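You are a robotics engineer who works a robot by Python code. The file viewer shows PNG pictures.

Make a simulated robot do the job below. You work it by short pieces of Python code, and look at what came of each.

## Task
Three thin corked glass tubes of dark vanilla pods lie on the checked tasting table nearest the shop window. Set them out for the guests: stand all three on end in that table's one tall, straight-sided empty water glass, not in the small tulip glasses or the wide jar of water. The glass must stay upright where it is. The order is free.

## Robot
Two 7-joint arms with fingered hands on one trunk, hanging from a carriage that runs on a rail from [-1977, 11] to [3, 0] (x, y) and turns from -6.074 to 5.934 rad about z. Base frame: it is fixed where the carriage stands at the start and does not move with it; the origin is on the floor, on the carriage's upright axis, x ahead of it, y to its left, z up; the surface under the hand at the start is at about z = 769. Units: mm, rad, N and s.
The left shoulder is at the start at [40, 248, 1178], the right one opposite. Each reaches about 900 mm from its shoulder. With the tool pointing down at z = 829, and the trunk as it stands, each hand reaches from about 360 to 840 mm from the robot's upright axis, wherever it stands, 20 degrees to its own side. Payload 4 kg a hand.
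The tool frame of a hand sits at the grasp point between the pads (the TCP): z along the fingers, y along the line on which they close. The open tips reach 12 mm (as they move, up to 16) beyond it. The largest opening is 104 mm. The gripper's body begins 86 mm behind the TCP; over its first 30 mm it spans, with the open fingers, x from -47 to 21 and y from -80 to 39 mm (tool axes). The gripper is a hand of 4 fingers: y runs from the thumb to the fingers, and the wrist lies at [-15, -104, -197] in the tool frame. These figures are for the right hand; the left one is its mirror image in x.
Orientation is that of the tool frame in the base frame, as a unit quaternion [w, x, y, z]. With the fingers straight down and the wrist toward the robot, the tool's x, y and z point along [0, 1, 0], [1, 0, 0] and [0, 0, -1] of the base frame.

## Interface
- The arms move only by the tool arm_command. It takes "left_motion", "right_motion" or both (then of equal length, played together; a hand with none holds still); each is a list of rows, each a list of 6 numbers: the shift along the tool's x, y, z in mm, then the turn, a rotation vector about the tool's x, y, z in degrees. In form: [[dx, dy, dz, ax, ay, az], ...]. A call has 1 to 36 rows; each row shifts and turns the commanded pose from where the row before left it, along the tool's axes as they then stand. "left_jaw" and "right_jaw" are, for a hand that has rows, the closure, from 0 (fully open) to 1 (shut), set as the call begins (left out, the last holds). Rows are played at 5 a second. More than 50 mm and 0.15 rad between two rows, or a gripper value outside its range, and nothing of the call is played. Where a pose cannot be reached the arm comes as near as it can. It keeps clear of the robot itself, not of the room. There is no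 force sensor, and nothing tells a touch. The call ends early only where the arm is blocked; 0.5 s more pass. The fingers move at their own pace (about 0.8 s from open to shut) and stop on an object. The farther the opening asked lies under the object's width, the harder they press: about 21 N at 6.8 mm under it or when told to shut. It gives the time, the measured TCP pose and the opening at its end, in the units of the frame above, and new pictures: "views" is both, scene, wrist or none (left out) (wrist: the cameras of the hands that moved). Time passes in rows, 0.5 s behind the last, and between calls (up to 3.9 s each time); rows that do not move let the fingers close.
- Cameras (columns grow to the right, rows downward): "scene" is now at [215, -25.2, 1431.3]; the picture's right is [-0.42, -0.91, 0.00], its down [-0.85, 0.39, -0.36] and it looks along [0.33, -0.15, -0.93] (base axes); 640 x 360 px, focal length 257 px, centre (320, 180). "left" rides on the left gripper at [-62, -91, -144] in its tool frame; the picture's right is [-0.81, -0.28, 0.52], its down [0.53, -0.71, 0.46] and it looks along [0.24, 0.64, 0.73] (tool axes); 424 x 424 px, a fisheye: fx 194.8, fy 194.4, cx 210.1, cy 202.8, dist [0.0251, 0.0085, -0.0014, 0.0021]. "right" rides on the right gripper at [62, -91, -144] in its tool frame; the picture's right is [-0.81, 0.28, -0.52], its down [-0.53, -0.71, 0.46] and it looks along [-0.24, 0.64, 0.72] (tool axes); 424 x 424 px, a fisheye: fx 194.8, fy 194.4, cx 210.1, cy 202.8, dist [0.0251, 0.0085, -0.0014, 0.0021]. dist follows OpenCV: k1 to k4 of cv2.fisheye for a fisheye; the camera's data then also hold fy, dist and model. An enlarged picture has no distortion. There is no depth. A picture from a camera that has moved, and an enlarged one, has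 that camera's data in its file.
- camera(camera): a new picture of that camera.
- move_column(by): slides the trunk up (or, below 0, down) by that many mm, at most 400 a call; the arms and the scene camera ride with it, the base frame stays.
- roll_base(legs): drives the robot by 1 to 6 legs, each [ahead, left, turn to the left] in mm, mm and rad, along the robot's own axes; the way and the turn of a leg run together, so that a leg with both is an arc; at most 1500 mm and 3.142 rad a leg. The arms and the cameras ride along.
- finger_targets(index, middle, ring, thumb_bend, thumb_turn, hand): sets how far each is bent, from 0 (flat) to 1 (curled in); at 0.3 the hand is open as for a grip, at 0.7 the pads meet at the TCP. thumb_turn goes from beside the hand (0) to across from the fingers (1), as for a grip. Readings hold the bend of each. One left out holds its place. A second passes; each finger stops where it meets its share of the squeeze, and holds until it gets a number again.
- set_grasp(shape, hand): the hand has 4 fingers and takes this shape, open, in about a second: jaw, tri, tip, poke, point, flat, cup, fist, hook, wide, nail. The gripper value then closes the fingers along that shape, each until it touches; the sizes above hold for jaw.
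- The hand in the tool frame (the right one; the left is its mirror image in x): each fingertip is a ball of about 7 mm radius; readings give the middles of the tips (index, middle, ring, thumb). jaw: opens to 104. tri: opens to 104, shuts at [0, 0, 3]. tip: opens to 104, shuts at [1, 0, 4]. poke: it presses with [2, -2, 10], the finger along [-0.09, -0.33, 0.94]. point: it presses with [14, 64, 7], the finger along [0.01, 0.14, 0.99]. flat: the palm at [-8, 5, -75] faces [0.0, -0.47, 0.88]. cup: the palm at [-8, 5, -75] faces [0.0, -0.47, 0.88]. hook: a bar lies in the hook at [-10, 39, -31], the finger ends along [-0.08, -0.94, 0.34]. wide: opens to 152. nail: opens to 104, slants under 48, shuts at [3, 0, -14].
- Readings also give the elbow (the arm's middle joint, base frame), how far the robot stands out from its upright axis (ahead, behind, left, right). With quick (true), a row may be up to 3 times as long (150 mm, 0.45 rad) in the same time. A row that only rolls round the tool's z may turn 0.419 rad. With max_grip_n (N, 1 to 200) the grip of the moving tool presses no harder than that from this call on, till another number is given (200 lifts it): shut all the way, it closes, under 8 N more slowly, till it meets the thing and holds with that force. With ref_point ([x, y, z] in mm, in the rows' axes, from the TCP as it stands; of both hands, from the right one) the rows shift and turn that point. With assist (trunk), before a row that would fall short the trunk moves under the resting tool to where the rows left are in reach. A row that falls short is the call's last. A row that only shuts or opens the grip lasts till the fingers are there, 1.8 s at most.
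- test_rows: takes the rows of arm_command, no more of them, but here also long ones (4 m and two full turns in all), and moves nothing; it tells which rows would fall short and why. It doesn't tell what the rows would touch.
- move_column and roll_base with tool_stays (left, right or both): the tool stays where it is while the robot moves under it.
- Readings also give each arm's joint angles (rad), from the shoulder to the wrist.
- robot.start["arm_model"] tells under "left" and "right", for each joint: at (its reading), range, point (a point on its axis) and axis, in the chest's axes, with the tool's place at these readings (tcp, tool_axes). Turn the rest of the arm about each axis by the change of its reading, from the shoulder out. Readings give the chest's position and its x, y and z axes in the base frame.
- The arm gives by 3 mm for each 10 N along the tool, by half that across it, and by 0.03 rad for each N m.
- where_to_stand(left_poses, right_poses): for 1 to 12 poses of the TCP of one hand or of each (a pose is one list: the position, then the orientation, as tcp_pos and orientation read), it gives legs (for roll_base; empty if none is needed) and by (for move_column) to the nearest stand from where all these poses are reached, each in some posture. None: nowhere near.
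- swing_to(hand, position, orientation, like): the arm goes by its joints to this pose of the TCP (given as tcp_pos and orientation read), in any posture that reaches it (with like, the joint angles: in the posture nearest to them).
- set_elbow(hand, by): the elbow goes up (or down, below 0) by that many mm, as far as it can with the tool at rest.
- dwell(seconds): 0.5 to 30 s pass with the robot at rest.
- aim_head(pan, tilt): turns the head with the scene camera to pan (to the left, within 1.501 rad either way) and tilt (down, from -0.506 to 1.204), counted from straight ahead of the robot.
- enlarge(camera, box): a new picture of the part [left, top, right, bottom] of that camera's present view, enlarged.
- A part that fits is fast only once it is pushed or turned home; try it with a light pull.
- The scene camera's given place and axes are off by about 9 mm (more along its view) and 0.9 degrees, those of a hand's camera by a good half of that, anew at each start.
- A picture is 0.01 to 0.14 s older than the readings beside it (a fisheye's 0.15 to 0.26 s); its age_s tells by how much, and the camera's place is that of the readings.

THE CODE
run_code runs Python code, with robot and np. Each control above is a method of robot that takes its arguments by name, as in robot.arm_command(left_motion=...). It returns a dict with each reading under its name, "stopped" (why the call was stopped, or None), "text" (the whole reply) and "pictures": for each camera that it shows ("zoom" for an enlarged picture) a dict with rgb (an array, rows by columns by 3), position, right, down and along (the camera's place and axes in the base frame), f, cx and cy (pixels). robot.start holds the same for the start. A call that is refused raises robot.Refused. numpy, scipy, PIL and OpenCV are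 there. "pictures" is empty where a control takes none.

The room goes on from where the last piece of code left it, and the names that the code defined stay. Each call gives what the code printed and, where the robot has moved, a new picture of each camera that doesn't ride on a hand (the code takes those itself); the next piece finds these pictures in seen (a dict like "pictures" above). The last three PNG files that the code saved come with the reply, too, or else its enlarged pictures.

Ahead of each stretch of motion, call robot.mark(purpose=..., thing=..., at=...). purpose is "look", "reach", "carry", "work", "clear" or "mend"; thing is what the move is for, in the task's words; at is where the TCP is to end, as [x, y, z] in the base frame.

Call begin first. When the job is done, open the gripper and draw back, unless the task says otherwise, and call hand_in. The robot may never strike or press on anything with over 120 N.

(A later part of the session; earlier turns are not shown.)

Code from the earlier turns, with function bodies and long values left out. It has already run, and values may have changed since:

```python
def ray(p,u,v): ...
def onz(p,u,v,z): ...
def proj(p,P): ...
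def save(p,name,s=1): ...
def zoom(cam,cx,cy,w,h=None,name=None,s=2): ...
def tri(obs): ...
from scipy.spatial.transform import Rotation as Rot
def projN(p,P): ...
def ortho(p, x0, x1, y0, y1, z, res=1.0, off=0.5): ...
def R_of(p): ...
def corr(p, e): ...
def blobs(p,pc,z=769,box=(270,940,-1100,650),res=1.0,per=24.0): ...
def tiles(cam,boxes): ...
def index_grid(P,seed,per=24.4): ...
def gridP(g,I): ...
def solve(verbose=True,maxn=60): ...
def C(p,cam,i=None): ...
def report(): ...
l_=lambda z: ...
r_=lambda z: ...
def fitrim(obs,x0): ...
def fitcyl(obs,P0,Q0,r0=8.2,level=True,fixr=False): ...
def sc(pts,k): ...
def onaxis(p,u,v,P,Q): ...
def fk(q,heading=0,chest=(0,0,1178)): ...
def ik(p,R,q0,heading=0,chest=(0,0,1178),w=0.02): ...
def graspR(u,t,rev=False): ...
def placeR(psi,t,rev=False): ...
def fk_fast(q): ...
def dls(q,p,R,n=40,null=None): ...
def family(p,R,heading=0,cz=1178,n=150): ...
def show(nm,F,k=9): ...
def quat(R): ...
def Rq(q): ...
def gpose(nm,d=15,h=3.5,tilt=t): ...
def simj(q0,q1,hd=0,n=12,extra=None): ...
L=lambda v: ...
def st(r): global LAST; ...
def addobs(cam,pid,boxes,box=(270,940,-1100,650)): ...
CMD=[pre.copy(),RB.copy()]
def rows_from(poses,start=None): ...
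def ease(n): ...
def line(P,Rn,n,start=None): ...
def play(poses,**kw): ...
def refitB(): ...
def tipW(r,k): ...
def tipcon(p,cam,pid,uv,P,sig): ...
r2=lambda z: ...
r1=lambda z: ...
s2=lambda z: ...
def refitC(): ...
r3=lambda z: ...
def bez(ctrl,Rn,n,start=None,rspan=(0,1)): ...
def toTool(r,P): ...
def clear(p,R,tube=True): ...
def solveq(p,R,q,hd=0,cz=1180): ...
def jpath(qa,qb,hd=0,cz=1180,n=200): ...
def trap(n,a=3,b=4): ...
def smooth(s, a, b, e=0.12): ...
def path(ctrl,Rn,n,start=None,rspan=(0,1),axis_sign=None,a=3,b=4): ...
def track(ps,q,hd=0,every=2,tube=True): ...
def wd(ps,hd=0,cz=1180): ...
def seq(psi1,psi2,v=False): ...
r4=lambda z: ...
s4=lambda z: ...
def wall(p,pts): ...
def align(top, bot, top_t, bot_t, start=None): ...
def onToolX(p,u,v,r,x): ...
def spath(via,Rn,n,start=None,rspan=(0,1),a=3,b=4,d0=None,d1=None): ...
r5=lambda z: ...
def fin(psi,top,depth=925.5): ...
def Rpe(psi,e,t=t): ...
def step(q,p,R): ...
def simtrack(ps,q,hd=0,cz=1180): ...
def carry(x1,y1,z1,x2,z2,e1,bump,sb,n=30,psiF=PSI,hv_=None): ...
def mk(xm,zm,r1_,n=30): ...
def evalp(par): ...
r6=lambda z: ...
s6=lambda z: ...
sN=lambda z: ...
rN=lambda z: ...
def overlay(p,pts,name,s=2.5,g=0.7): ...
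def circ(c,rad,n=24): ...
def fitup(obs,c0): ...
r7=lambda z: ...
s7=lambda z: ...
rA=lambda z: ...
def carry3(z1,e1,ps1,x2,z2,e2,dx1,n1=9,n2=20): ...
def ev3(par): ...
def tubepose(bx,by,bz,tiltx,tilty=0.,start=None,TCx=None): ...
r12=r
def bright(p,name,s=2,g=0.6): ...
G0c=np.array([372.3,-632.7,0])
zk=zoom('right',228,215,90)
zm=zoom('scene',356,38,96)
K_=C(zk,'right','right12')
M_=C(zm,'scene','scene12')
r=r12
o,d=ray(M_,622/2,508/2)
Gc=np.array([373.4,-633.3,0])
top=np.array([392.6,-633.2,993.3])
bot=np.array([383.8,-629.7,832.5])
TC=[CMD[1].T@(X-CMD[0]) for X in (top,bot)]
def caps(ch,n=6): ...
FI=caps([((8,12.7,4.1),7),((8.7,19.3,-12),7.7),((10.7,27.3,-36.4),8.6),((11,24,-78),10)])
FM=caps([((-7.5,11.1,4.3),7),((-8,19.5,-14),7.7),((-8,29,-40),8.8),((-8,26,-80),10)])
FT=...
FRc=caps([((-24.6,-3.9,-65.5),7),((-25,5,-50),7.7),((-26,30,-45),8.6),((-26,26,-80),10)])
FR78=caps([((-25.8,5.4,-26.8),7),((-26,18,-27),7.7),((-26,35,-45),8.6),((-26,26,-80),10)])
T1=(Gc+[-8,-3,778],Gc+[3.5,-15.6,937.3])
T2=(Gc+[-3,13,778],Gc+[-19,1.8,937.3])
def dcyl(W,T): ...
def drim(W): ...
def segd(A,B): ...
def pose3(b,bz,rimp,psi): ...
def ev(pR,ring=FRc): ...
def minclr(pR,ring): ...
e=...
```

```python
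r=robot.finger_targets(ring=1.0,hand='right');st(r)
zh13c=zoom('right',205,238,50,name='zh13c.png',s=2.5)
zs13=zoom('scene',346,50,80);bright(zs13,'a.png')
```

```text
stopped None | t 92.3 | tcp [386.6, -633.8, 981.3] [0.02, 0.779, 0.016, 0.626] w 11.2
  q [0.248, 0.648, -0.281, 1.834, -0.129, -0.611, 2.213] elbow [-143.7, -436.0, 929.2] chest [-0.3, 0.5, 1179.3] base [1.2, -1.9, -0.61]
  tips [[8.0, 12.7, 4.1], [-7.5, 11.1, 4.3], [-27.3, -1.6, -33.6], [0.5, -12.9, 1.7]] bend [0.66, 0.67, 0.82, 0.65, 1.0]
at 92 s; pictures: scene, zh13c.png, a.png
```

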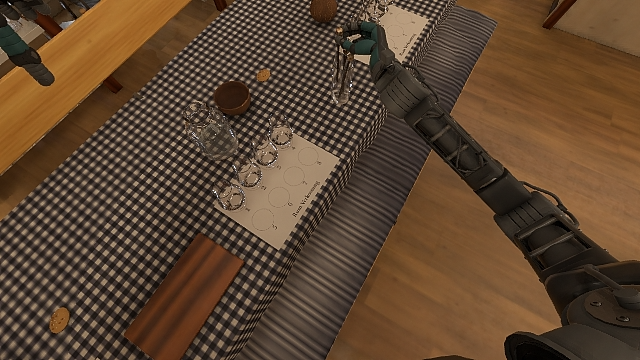

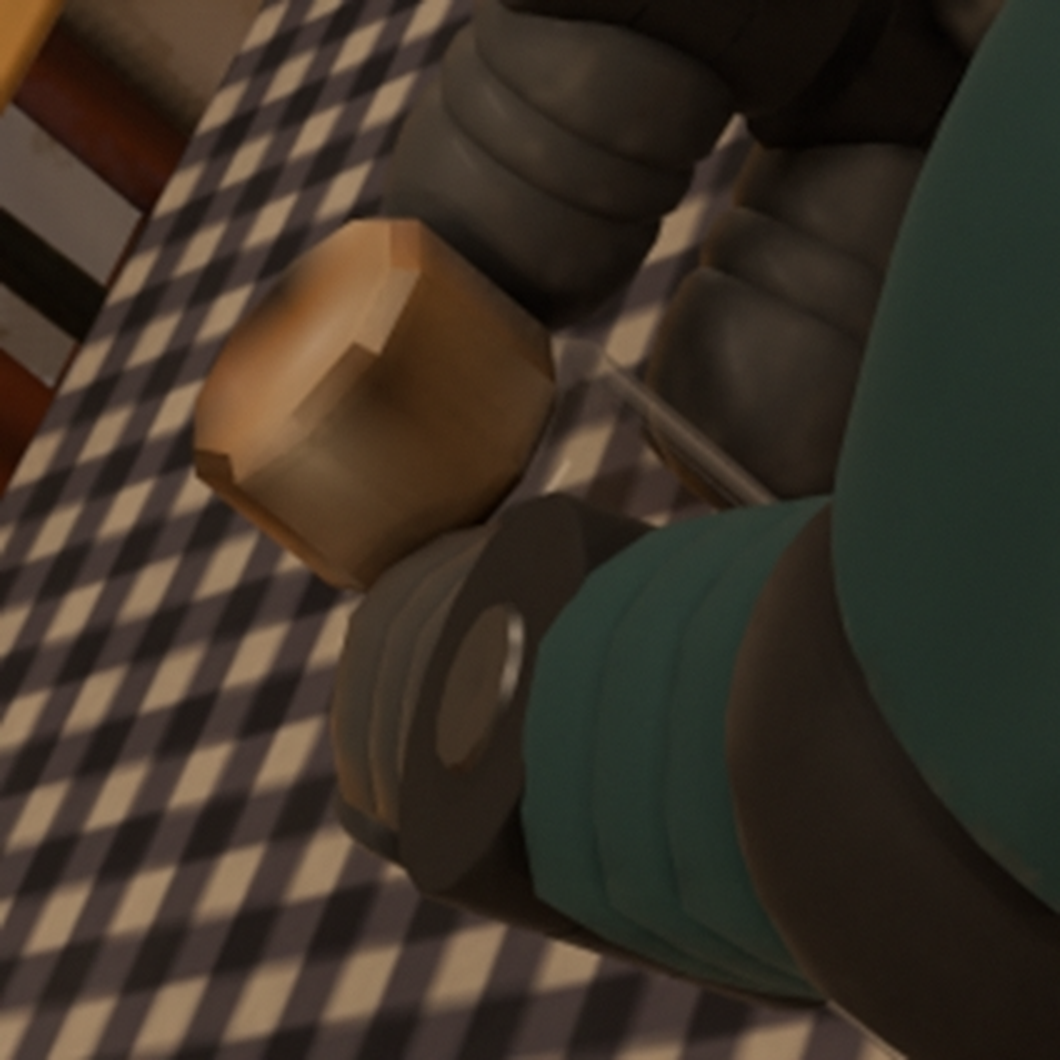

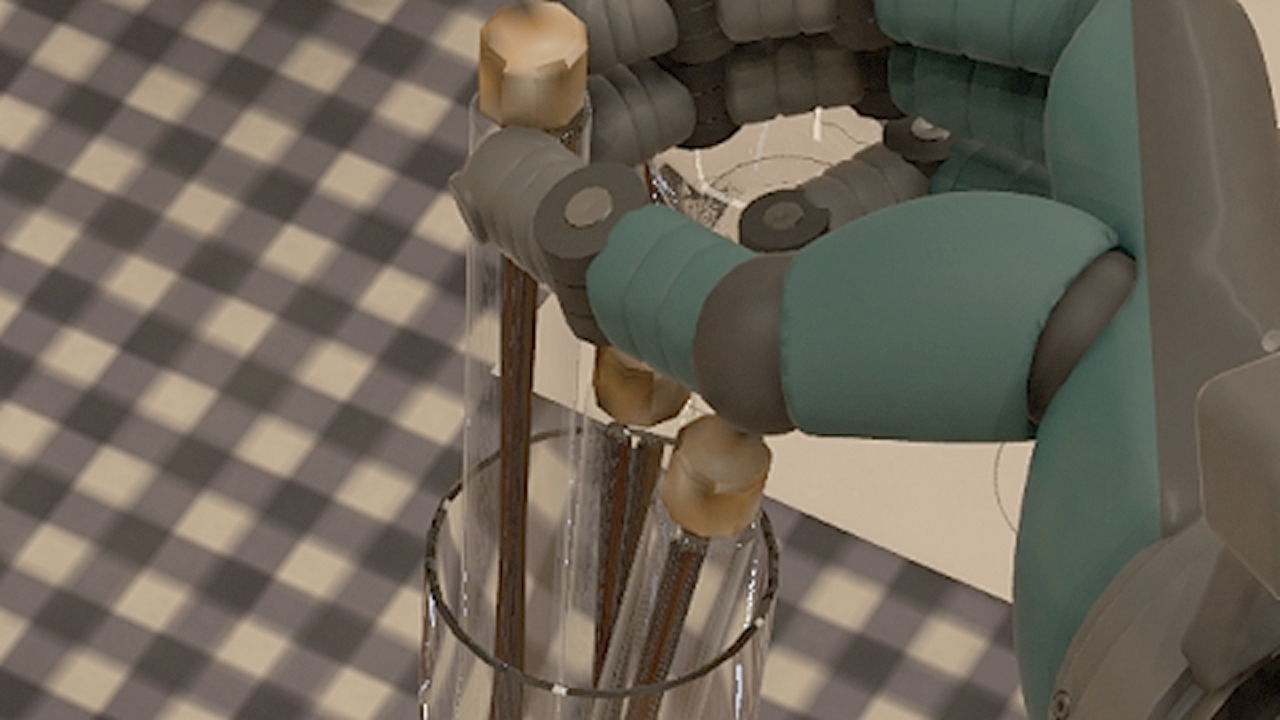

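```python
r13=r;A13=C(zs13,'scene','scene12')
rd=onToolX(A13,782/2,213/2,r13,-19.5);rp_=onToolX(A13,930/2,132/2,r13,-19);print(rd.round(1),rp_.round(1))
FR82=caps([((-27.3,-1.6,-33.6),7),((-27.5,rd[1],rd[2]),7.7),((-27.5,rp_[1],rp_[2]),8.6),((-26,26,-80),10)])
for psi in (0,0.1,0.2,0.3,0.4,0.5,0.6):
    best=[]
    for az in range(0,71,10):
        for rr in (11,13):
            for b in [(12.3,0)]:
                rp=(rr*np.cos(np.radians(az)),rr*np.sin(np.radians(az)))
                if minclr(pose3(b,790,rp,psi),FR82)[1]<0.0: continue
                z=830
                while z>778:
                    c,_,e=minclr(pose3(b,z,rp,psi),FR82)
                    if c<1.5:break
                    z-=max(0.5,c-1.5)
                best.append((round(z,1),az,rr,b,e))
    best.sort(key=lambda o:o[0]);print('  ',psi,best[0],[(o[0],o[1],o[2]) for o in best[1:5]])
```

```text
[-19.5  12.  -27.2] [-19.   32.5 -41.4]
   0 (813.9, 70, 11, (12.3, 0), {'I': [27.1, 25.7, 59.2], 'M': [13.0, 10.0, 42.8], 'T': [34.2, 22.1, 43.4], 'R': [25.9, 1.4, 24.0], 'tube': [np.float64(0.0), np.float64(2.1)]}) [(816.8, 70, 13), (817.8, 0, 13), (817.8, 10, 11), (817.9, 60, 11)]
   0.1 (815.6, 70, 11, (12.3, 0), {'I': [28.9, 27.7, 61.3], 'M': [14.4, 12.1, 45.0], 'T': [35.1, 22.4, 44.9], 'R': [23.9, 1.3, 25.9], 'tube': [np.float64(0.0), np.float64(2.2)]}) [(816.4, 0, 13), (816.8, 10, 11), (817.2, 10, 13), (817.5, 20, 11)]
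   0.2 (814.3, 10, 11, (12.3, 0), {'I': [26.4, 33.6, 58.0], 'M': [10.8, 20.2, 42.9], 'T': [24.4, 17.4, 46.9], 'R': [10.9, 1.3, 26.5], 'tube': [np.float64(-0.1), np.float64(4.4)]}) [(814.4, 0, 13), (815.4, 70, 11), (815.9, 20, 11), (816.2, 10, 13)]
   0.3 (803.7, 0, 13, (12.3, 0), {'I': [16.7, 29.5, 46.7], 'M': [1.0, 20.0, 31.4], 'T': [15.0, 6.5, 37.4], 'R': [6.5, 3.4, 16.3], 'tube': [np.float64(0.2), np.float64(3.9)]}) [(804.1, 10, 11), (813.1, 20, 11), (813.5, 10, 13), (814.1, 70, 11)]
   0.4 (802.8, 70, 11, (12.3, 0), {'I': [16.5, 18.1, 49.0], 'M': [1.1, 5.0, 34.0], 'T': [27.1, 9.9, 32.6], 'R': [12.2, 2.8, 14.5], 'tube': [np.float64(0.1), np.float64(1.7)]}) [(803.3, 10, 13), (803.4, 0, 13), (803.7, 10, 11), (803.8, 20, 11)]
   0.5 (802.8, 10, 13, (12.3, 0), {'I': [16.7, 30.2, 46.0], 'M': [1.0, 21.7, 30.8], 'T': [15.6, 4.5, 36.2], 'R': [3.7, 6.9, 15.9], 'tube': [np.float64(1.0), np.float64(3.9)]}) [(803.0, 0, 13), (803.0, 30, 13), (803.1, 20, 13), (803.1, 70, 11)]
   0.6 (802.3, 10, 13, (12.3, 0), {'I': [16.7, 31.2, 45.5], 'M': [1.1, 23.4, 30.2], 'T': [14.3, 3.7, 35.8], 'R': [3.2, 9.9, 15.6], 'tube': [np.float64(1.0), np.float64(3.8)]}) [(802.4, 40, 13), (802.5, 20, 13), (802.5, 50, 13), (802.6, 0, 13)]
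at 92 s; pictures: none, as the robot has not moved
```

```python
r=robot.finger_targets(ring=1.0,hand='right');st(r);print(r['text'][:200])
```

```text
stopped None | t 93.2 | tcp [386.5, -633.8, 981.3] [0.02, 0.779, 0.016, 0.626] w 11.2
  q [0.248, 0.648, -0.281, 1.834, -0.129, -0.611, 2.213] elbow [-143.7, -436.0, 929.2] chest [-0.3, 0.5, 1179.3] base [1.2, -1.9, -0.61]
  tips [[8.0, 12.7, 4.1], [-7.5, 11.1, 4.3], [-25.6, -6.3, -43.7], [0.5, -12.9, 1.7]] bend [0.66, 0.67, 0.88, 0.65, 1.0]
time_s: 93.2
left_tcp_pos: [573.7, -207.4, 1209.6]
left_orientation: [0.0, 0.887, 0.462, 0.0]
left_width: 103.7
left_shape: jaw
left_bend: [0.3, 0.3, 0.3, 0.3, 0.97]
left_fingertips: [[-6.6, 57.9, 2.9
at 93 s; pictures: scene
```

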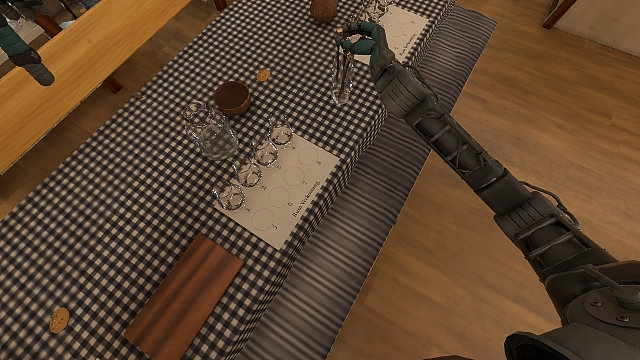

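```python
r14=r
zs14=zoom('scene',356,42,80);bright(zs14,'a.png')
FR88=caps([((-25.6,-6.3,-43.7),7),((-26,7.5,-33),7.7),((-26.5,30,-44),8.6),((-26,26,-80),10)])
for psi in (0,0.1,0.15,0.2,0.3):
    best=[]
    for az in range(0,51,10):
        for rr in (12,13):
            for b in [(12.3,0)]:
                rp=(rr*np.cos(np.radians(az)),rr*np.sin(np.radians(az)))
                if minclr(pose3(b,790,rp,psi),FR88)[1]<0.0: continue
                z=830
                while z>778:
                    c,_,e=minclr(pose3(b,z,rp,psi),FR88)
                    if c<1.5:break
                    z-=max(0.5,c-1.5)
                best.append((round(z,1),az,rr,b,e))
    best.sort(key=lambda o:o[0]);print('  ',psi,best[0],[(o[0],o[1],o[2]) for o in best[1:8]])
```

```text
0 (811.6, 50, 12, (12.3, 0), {'I': [24.6, 25.5, 57.6], 'M': [9.7, 9.8, 42.2], 'T': [31.1, 21.8, 42.1], 'R': [27.4, 1.4, 25.1], 'tube': [np.float64(0.7), np.float64(3.8)]}) [(813.1, 0, 13), (813.5, 50, 13), (814.1, 10, 12), (814.9, 10, 13), (814.9, 40, 12), (815.3, 20, 12), (815.6, 20, 13)]
   0.1 (804.2, 0, 13, (12.3, 0), {'I': [16.6, 26.9, 47.3], 'M': [1.0, 15.8, 32.2], 'T': [16.5, 10.1, 37.8], 'R': [14.6, 2.3, 19.0], 'tube': [np.float64(0.2), np.float64(3.9)]}) [(810.2, 10, 12), (812.1, 10, 13), (813.4, 50, 12), (813.7, 20, 12), (814.4, 30, 12), (814.6, 20, 13), (814.7, 40, 12)]
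   0.15 (804.1, 0, 13, (12.3, 0), {'I': [16.6, 27.6, 47.1], 'M': [1.1, 16.9, 32.0], 'T': [16.1, 9.1, 37.7], 'R': [13.9, 3.5, 18.9], 'tube': [np.float64(0.2), np.float64(3.9)]}) [(804.2, 10, 12), (809.8, 10, 13), (811.6, 20, 12), (813.4, 20, 13), (813.4, 50, 12), (813.9, 30, 12), (814.3, 40, 12)]
   0.2 (803.8, 10, 13, (12.3, 0), {'I': [16.7, 26.6, 47.2], 'M': [1.0, 15.7, 32.2], 'T': [18.2, 9.5, 36.9], 'R': [13.2, 2.8, 18.8], 'tube': [np.float64(0.9), np.float64(3.9)]}) [(803.9, 0, 13), (804.0, 10, 12), (804.0, 20, 12), (811.6, 20, 13), (812.4, 30, 12), (813.1, 50, 12), (813.3, 40, 12)]
   0.3 (803.5, 20, 13, (12.3, 0), {'I': [16.8, 26.2, 47.2], 'M': [1.1, 15.4, 32.3], 'T': [19.9, 8.8, 36.1], 'R': [12.0, 3.5, 18.8], 'tube': [np.float64(1.2), np.float64(3.9)]}) [(803.6, 10, 13), (803.7, 0, 13), (803.7, 30, 12), (803.7, 40, 12), (803.8, 10, 12), (803.8, 20, 12), (809.2, 30, 13)]
at 93 s; pictures: a.png
```

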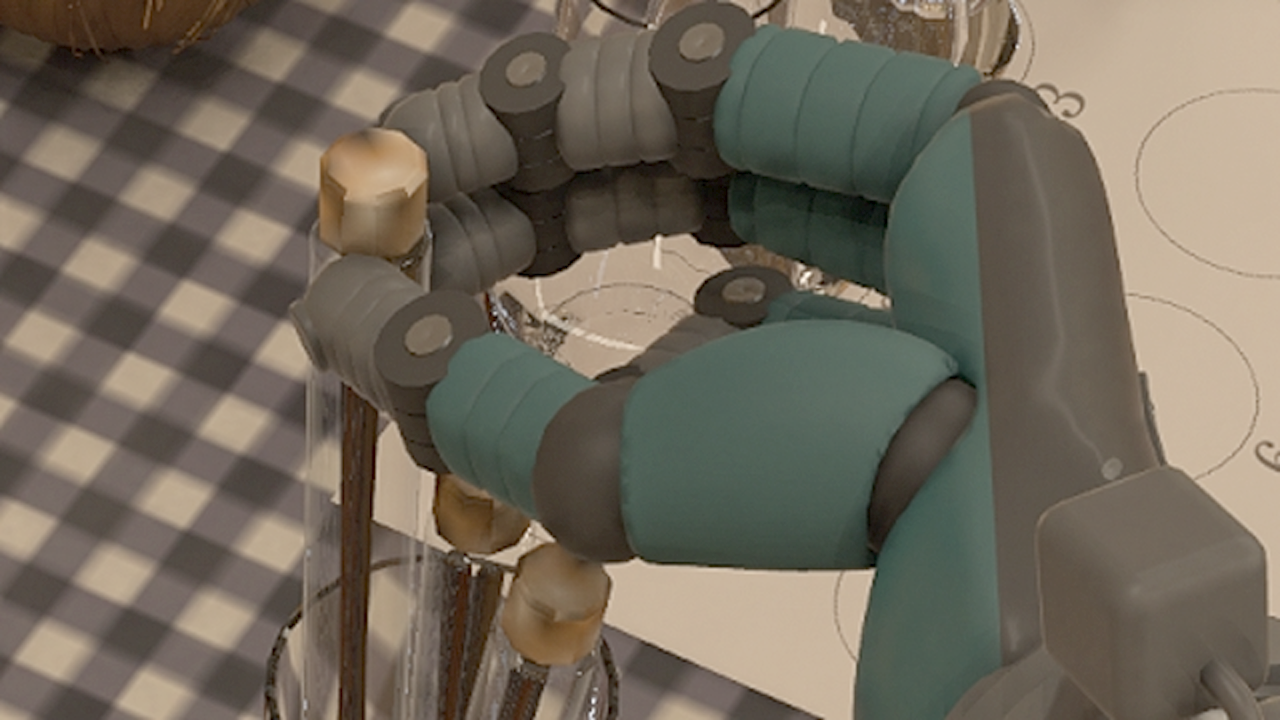

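```python
for k in range(2):
    r=robot.finger_targets(ring=1.0,hand='right');st(r)
    if abs(r['right_width']-11.2)>1: break
r15=r
zs15=zoom('scene',356,42,80);bright(zs15,'a.png')
zh15=zoom('right',240,255,90);bright(zh15,'c.png',2.5)
```

```text
stopped None | t 94.1 | tcp [386.5, -633.8, 981.3] [0.02, 0.779, 0.016, 0.626] w 11.2
  q [0.248, 0.648, -0.281, 1.834, -0.129, -0.611, 2.213] elbow [-143.7, -436.0, 929.2] chest [-0.3, 0.5, 1179.3] base [1.2, -1.9, -0.61]
  tips [[8.0, 12.7, 4.1], [-7.5, 11.1, 4.3], [-25.9, -8.1, -54.3], [0.5, -12.9, 1.7]] bend [0.66, 0.67, 0.94, 0.65, 1.0]
stopped None | t 95.0 | tcp [386.5, -633.8, 981.3] [0.02, 0.779, 0.016, 0.626] w 11.2
  q [0.248, 0.648, -0.281, 1.834, -0.129, -0.611, 2.213] elbow [-143.7, -436.0, 929.2] chest [-0.3, 0.5, 1179.3] base [1.2, -1.9, -0.61]
  tips [[8.0, 12.7, 4.1], [-7.5, 11.1, 4.3], [-26.1, -7.9, -60.7], [0.5, -12.9, 1.7]] bend [0.66, 0.67, 0.98, 0.65, 1.0]
at 95 s; pictures: scene, a.png, c.png
```

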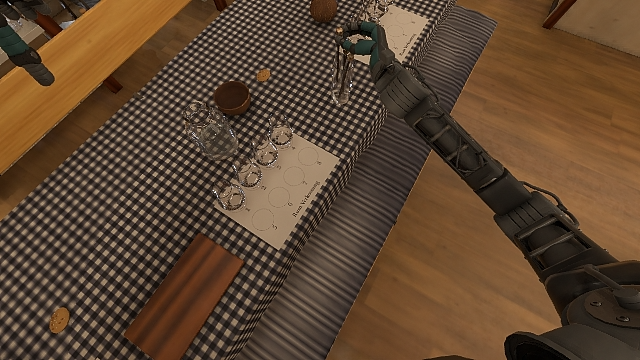

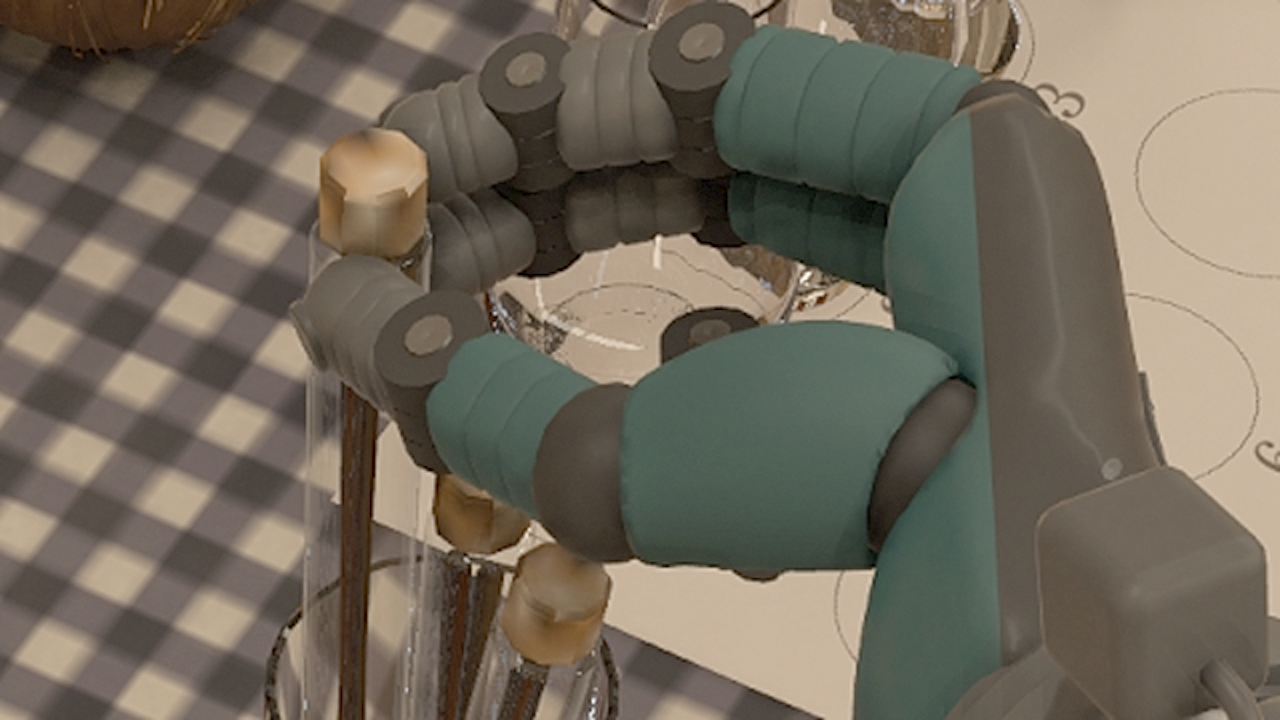

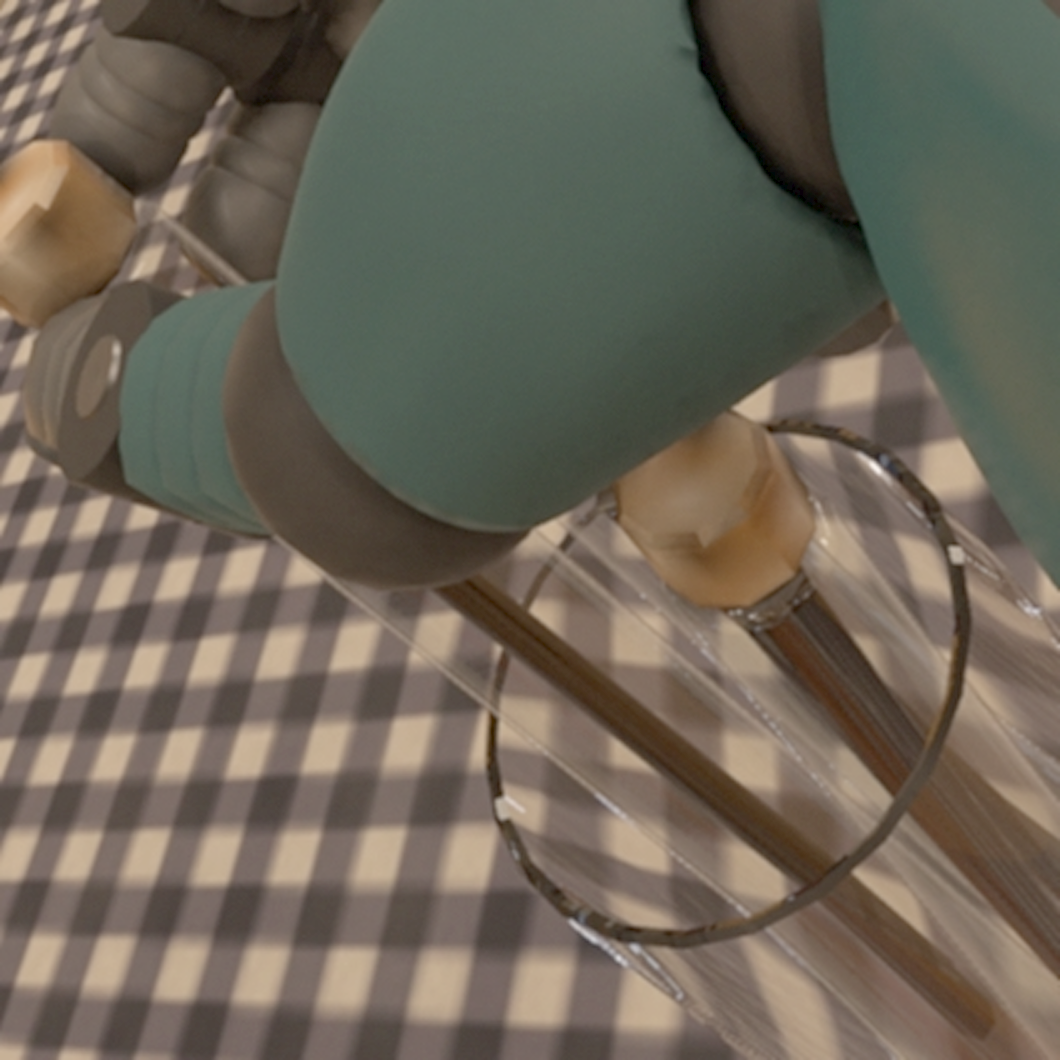

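```python
A15=C(zs15,'scene','scene12');rp_=onToolX(A15,708/2,333/2,r15,-18.5);print(rp_.round(1))
FR98=caps([((-26.1,-7.9,-60.7),7),((-26.3,-5,-41),7.7),((-26.5,rp_[1],rp_[2]),8.6),((-26,26,-80),10)])
for psi in (0,0.08):
  for rp in [(12,2),(11.5,4),(11,5.5)]:
    for z in (810,805):
        pR=pose3((12,0),z,rp,psi);print(psi,rp,z,pR[0].round(1),ev(pR,FR98))
```

```text
[-18.5  15.7 -39.6]
0 (12, 2) 810 [ 380.3 -631.5  957.9] {'I': [22.1, 28.7, 53.7], 'M': [6.5, 14.8, 38.8], 'T': [22.5, 17.4, 42.9], 'R': [23.7, 3.2, 25.8], 'tube': [np.float64(0.4), np.float64(3.9)]}
0 (12, 2) 805 [ 380.3 -631.6  952.9] {'I': [17.1, 24.4, 48.7], 'M': [1.5, 11.4, 33.9], 'T': [19.4, 13.8, 37.9], 'R': [22.9, 3.2, 21.0], 'tube': [np.float64(0.4), np.float64(3.7)]}
0 (11.5, 4) 810 [ 379.6 -628.4  957.8] {'I': [22.2, 27.6, 54.2], 'M': [6.7, 13.1, 39.5], 'T': [24.5, 18.6, 42.3], 'R': [24.4, 3.5, 25.8], 'tube': [np.float64(0.7), np.float64(3.9)]}
0 (11.5, 4) 805 [ 379.6 -628.7  952.8] {'I': [17.3, 23.2, 49.3], 'M': [1.8, 9.4, 34.6], 'T': [21.6, 15.2, 37.4], 'R': [23.5, 3.6, 21.0], 'tube': [np.float64(0.7), np.float64(3.7)]}
0 (11, 5.5) 810 [ 378.8 -626.1  957.7] {'I': [22.4, 26.8, 54.7], 'M': [6.8, 11.9, 40.1], 'T': [26.1, 19.6, 41.9], 'R': [25.3, 4.0, 25.7], 'tube': [np.float64(0.8), np.float64(3.9)]}
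0 (11, 5.5) 805 [ 378.9 -626.5  952.7] {'I': [17.5, 22.3, 49.7], 'M': [1.8, 8.0, 35.2], 'T': [23.3, 16.3, 37.0], 'R': [24.2, 4.1, 21.0], 'tube': [np.float64(0.9), np.float64(3.7)]}
0.08 (12, 2) 810 [ 380.5 -631.9  957.9] {'I': [22.2, 29.6, 53.6], 'M': [6.6, 16.2, 38.6], 'T': [22.1, 16.1, 43.0], 'R': [22.3, 3.5, 25.9], 'tube': [np.float64(0.4), np.float64(3.9)]}
0.08 (12, 2) 805 [ 380.5 -632.   952.9] {'I': [17.3, 25.5, 48.6], 'M': [1.7, 13.2, 33.7], 'T': [19.1, 12.2, 38.0], 'R': [21.6, 3.6, 21.1], 'tube': [np.float64(0.4), np.float64(3.7)]}
0.08 (11.5, 4) 810 [ 379.7 -628.8  957.8] {'I': [22.4, 28.4, 54.1], 'M': [6.9, 14.4, 39.3], 'T': [24.2, 17.2, 42.3], 'R': [22.8, 3.6, 25.8], 'tube': [np.float64(0.7), np.float64(3.9)]}
0.08 (11.5, 4) 805 [ 379.7 -629.1  952.8] {'I': [17.5, 24.1, 49.1], 'M': [1.9, 11.1, 34.4], 'T': [21.3, 13.6, 37.4], 'R': [22.1, 3.7, 21.0], 'tube': [np.float64(0.7), np.float64(3.7)]}
0.08 (11, 5.5) 810 [ 378.9 -626.5  957.7] {'I': [22.6, 27.5, 54.5], 'M': [6.9, 13.1, 39.8], 'T': [25.8, 18.1, 41.9], 'R': [23.4, 3.9, 25.7], 'tube': [np.float64(0.8), np.float64(3.9)]}
0.08 (11, 5.5) 805 [ 379.  -626.9  952.7] {'I': [17.7, 23.2, 49.5], 'M': [1.9, 9.6, 35.0], 'T': [23.0, 14.7, 37.0], 'R': [22.6, 4.0, 21.0], 'tube': [np.float64(0.9), np.float64(3.7)]}
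at 95 s; pictures: none, as the robot has not moved
```

```python
pF,RF=pose3((12.3,0.5),805.5,(11.8,4),0.0)
w=Rot.from_matrix(RF@CMD[1].T).as_rotvec();b_0=CMD[0]+CMD[1]@TC[1];b_1=pF+RF@TC[1]
ps=[]
for sz,sl in zip([0.04,0.14,0.3,0.49,0.67,0.83,0.94,1.0],[0.15,0.45,0.75,0.93,1,1,1,1]):
    Rn=Rot.from_rotvec(w*sl).as_matrix()@CMD[1];B=b_0+(b_1-b_0)*np.array([sl,sl,sz]);ps.append((B-Rn@TC[1],Rn))
print(np.array(rows_from(ps)).round(1));print([minclr(p,FR98)[:2] for p in ps])
robot.mark(purpose='carry',thing='third vanilla tube into the tall glass',at=L(pF))
r=play(ps);r16=r
zs16=zoom('scene',348,58,88);bright(zs16,'a.png')
zs16b=zoom('scene',343,84,80);bright(zs16b,'b.png')
zh16=zoom('right',255,268,110);bright(zh16,'c.png',2.5)
```

```text
[[-1.2 -0.8 -0.8 -0.1  0.5 -0.5]
 [-2.9 -1.7 -1.5 -0.2  1.  -0.9]
 [-4.6 -1.9 -1.2 -0.2  1.  -0.9]
 [-5.2 -1.4 -0.4 -0.1  0.6 -0.6]
 [-4.9 -0.8  0.3 -0.1  0.2 -0.2]
 [-4.2 -0.4  0.7  0.   0.   0. ]
 [-2.9 -0.3  0.5  0.   0.   0. ]
 [-1.6 -0.2  0.3  0.   0.   0. ]]
[(18.4, np.float64(0.9)), (15.5, np.float64(0.9)), (11.5, np.float64(1.0)), (7.6, np.float64(1.0)), (4.8, np.float64(1.0)), (3.2, np.float64(1.1)), (3.1, np.float64(1.1)), (2.2, np.float64(1.1))]
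stopped None | t 96.8 | tcp [381.0, -628.9, 953.9] [0.041, 0.76, 0.033, 0.648] w 11.2
  q [0.157, 0.548, -0.222, 1.789, -0.337, -0.457, 2.281] elbow [-143.2, -401.9, 906.2] chest [-0.2, 0.3, 1179.4] base [1.2, -1.9, -0.61]
  tips [[8.0, 12.7, 4.1], [-7.5, 11.1, 4.3], [-26.1, -7.9, -60.7], [0.5, -12.9, 1.7]] bend [0.66, 0.67, 0.98, 0.65, 1.0]
  meas-cmd [1.1 0.  0.6] [-0.2   0.09 -0.15]
at 97 s; pictures: scene, a.png, b.png, c.png
```

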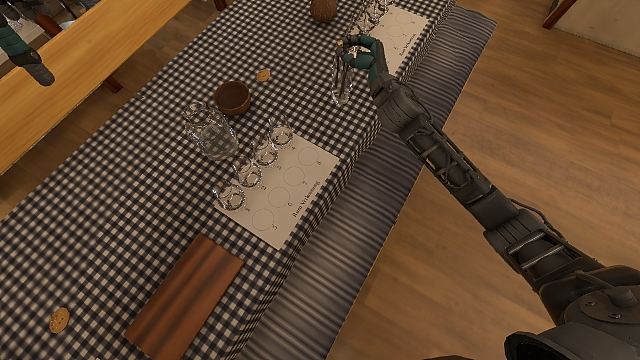

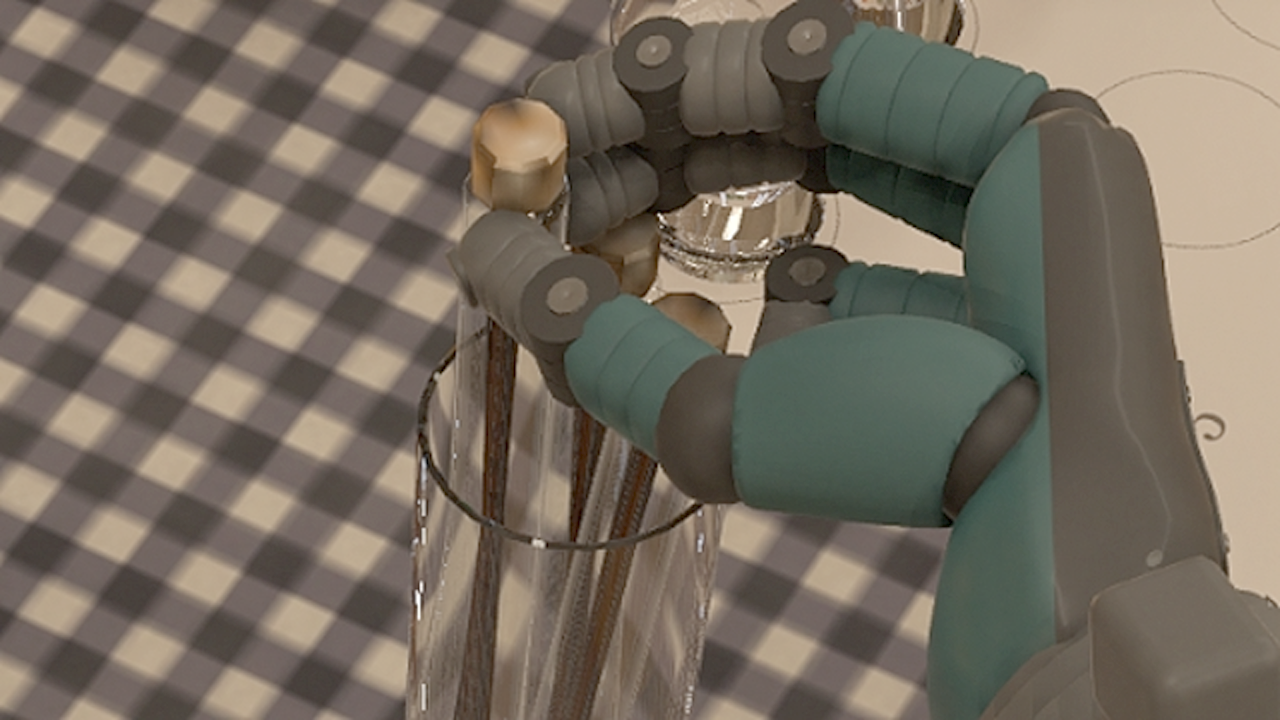

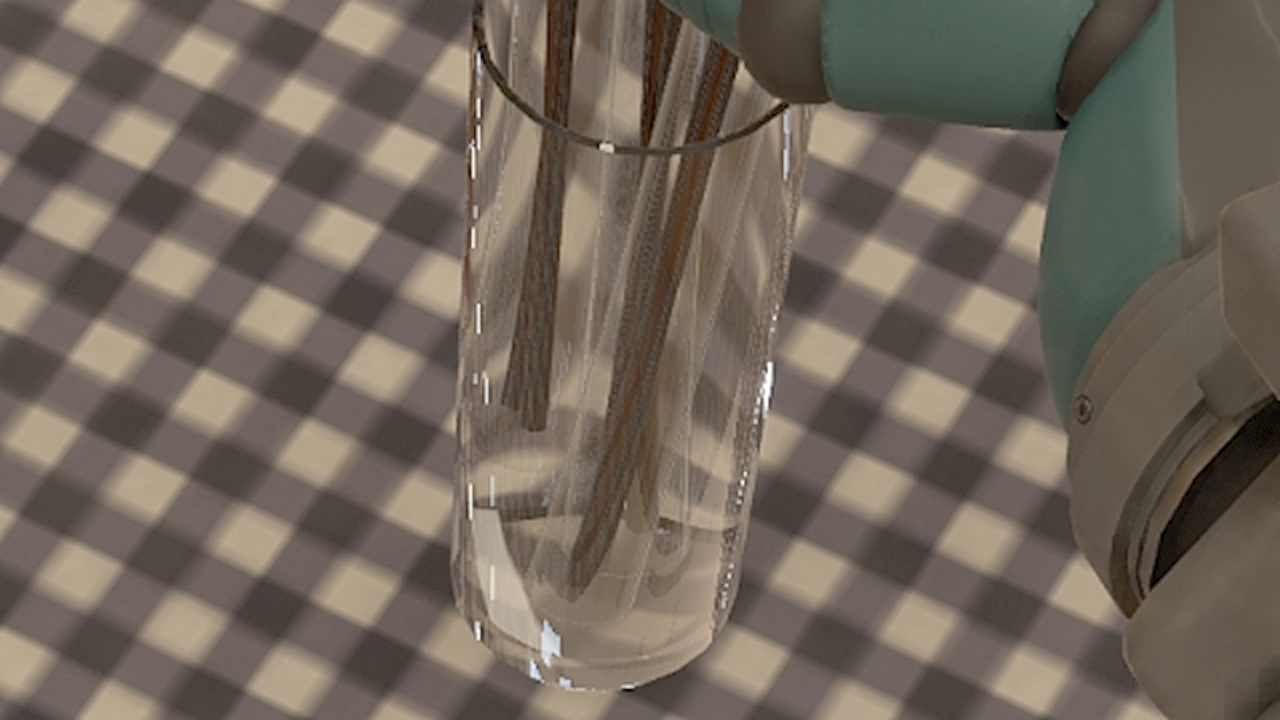

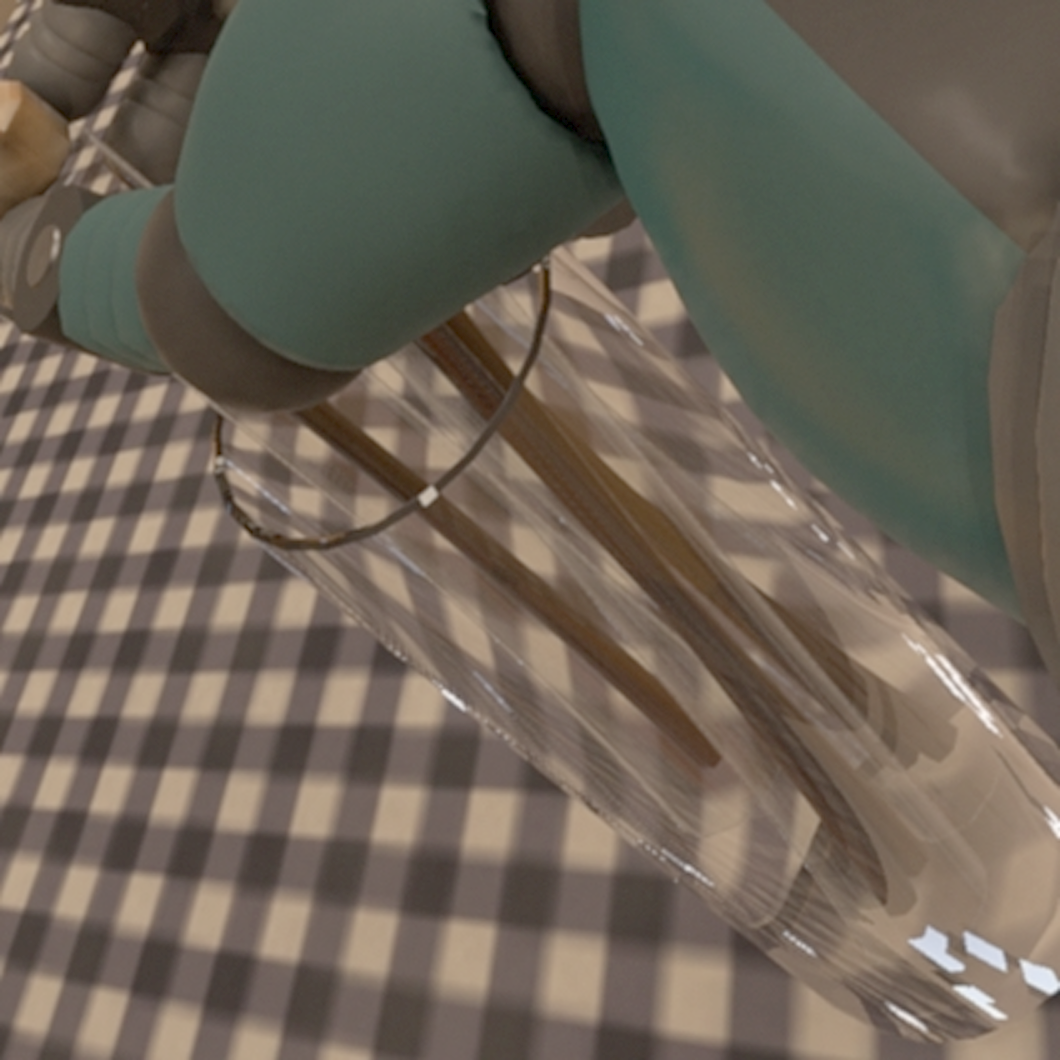

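```python
robot.mark(purpose='clear',thing='third vanilla tube in the tall glass',at=[330,-600,1080])
r=robot.finger_targets(index=0.59,middle=0.59,thumb_bend=0.57,hand='right');st(r);r17=r
zs17=zoom('scene',348,58,88);bright(zs17,'a.png')
zs17b=zoom('scene',343,84,80);bright(zs17b,'b.png')
zh17=zoom('right',255,268,110);bright(zh17,'c.png',2.5)
```

```text
stopped None | t 98.1 | tcp [380.8, -629.3, 953.6] [0.041, 0.76, 0.033, 0.648] w 31.8
  q [0.155, 0.548, -0.22, 1.787, -0.339, -0.457, 2.281] elbow [-143.2, -401.9, 906.2] chest [-0.2, 0.4, 1179.4] base [1.2, -1.9, -0.61]
  tips [[9.9, 21.3, 4.1], [-7.1, 19.1, 2.5], [-25.3, -10.1, -61.5], [-1.5, -25.3, 1.9]] bend [0.6, 0.61, 1.0, 0.57, 1.0]
at 99 s; pictures: scene, a.png, b.png, c.png
```

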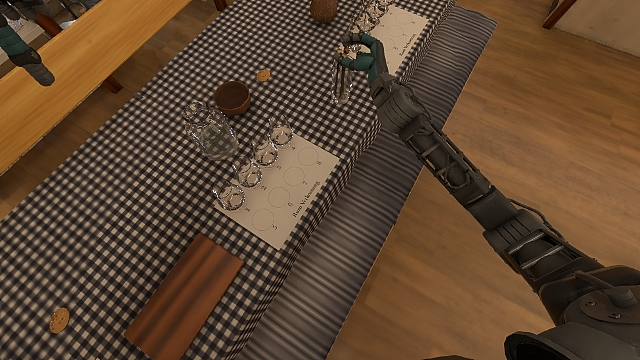

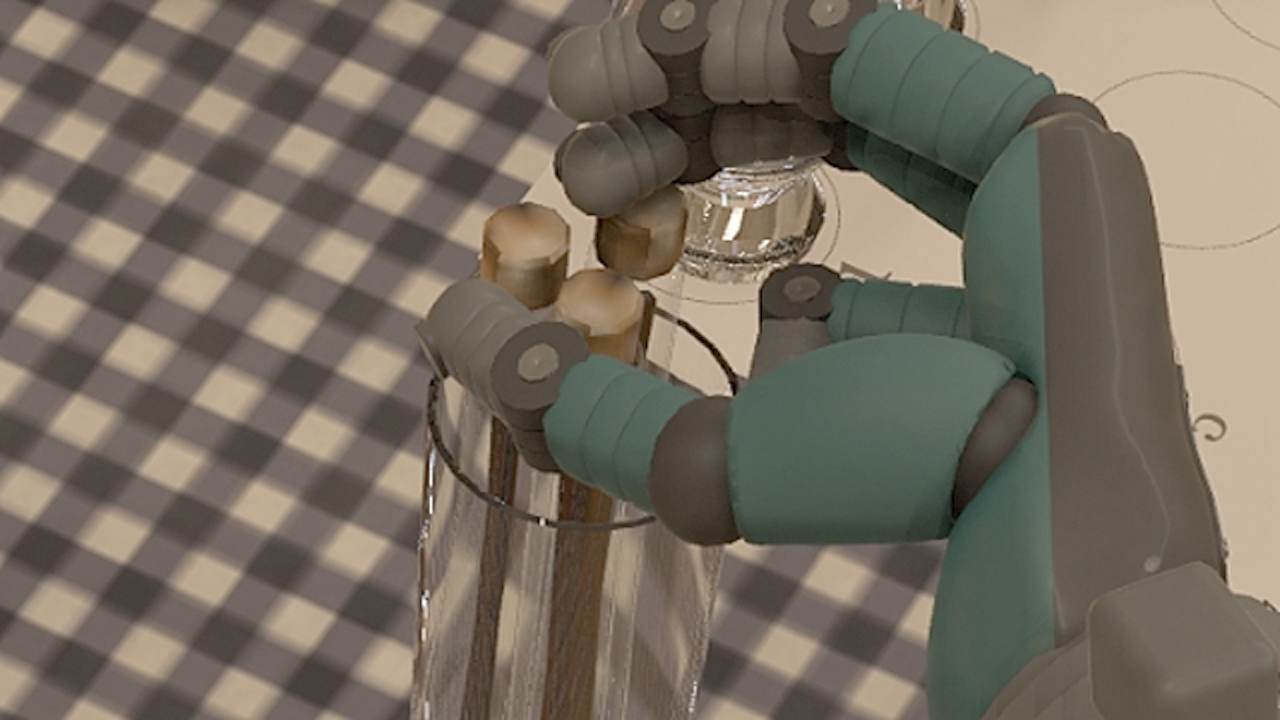

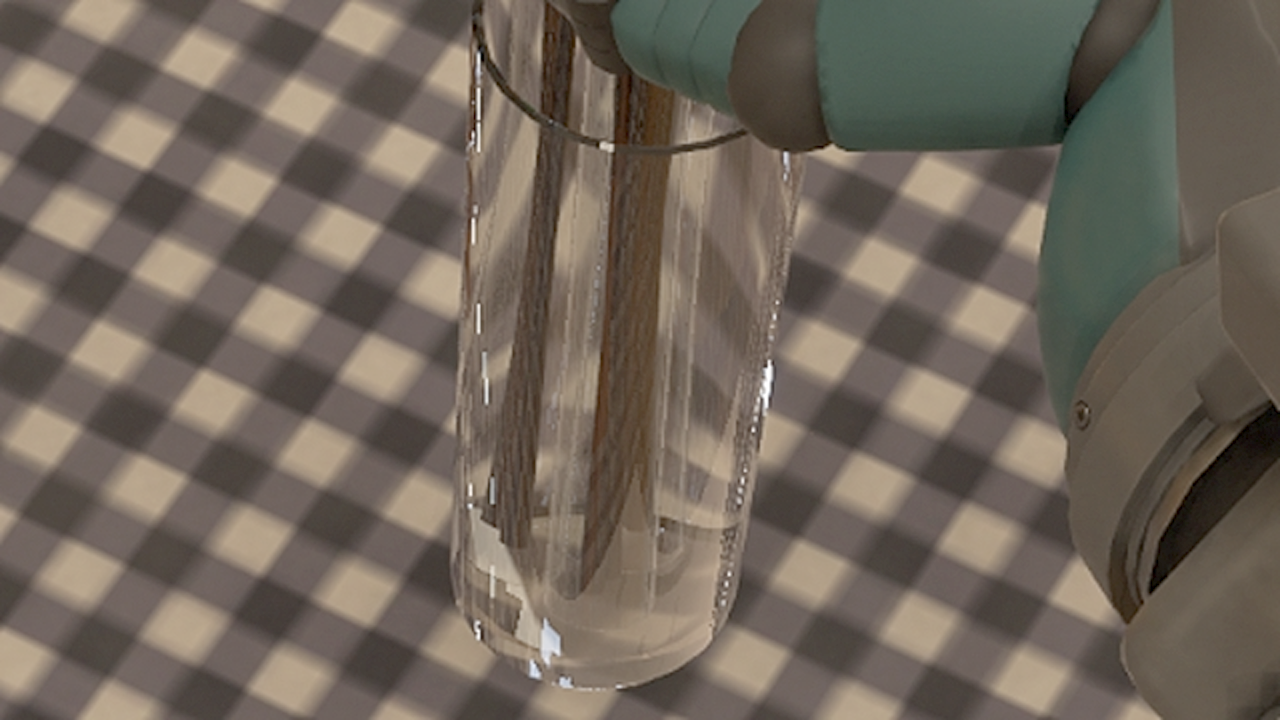

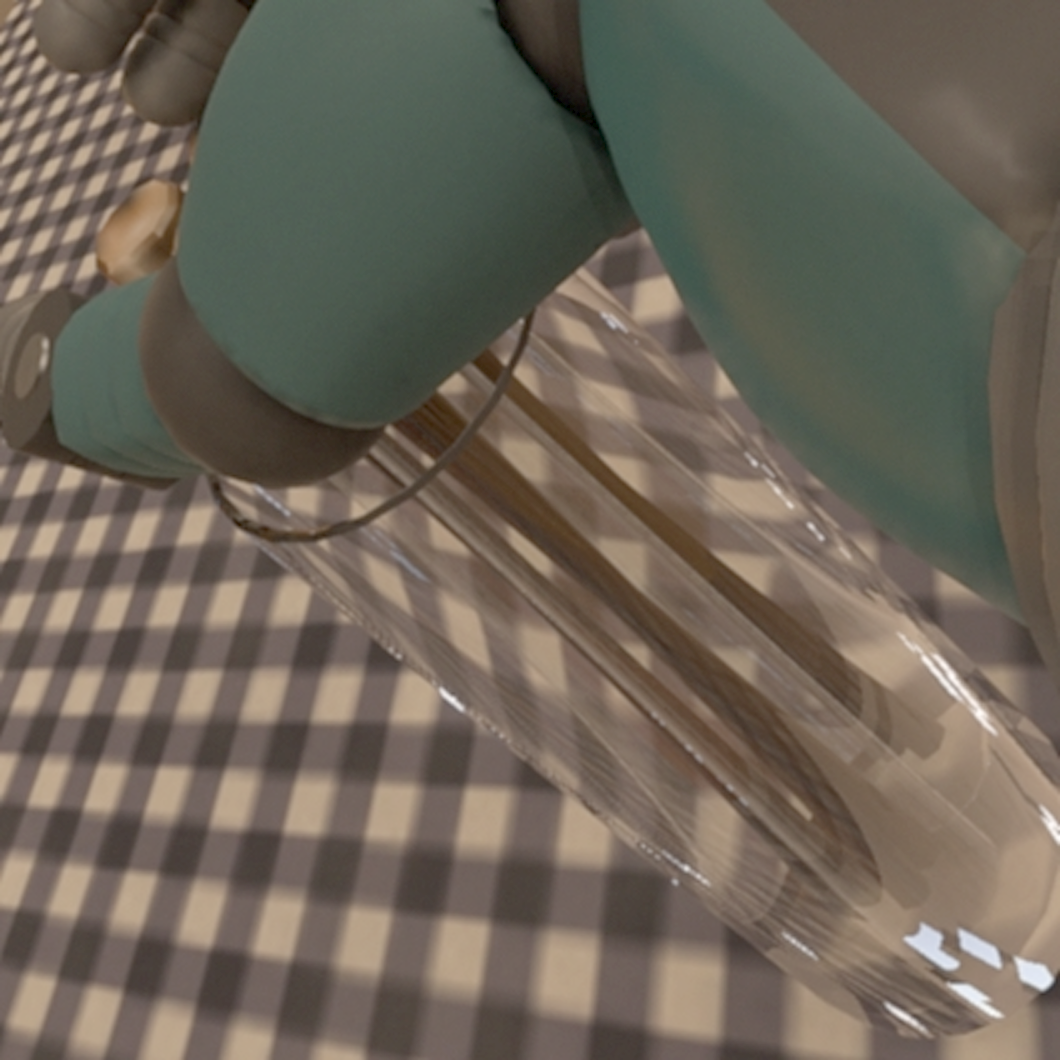

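```python
zs18=zoom('scene',348,58,88);bright(zs18,'a.png')
print(zs17.get('age_s'),zs17b.get('age_s'),zs18.get('age_s'))
zs18b=zoom('scene',343,84,80);bright(zs18b,'b.png')
```

```text
0.127 0.13 0.13
at 99 s; pictures: a.png, b.png
```

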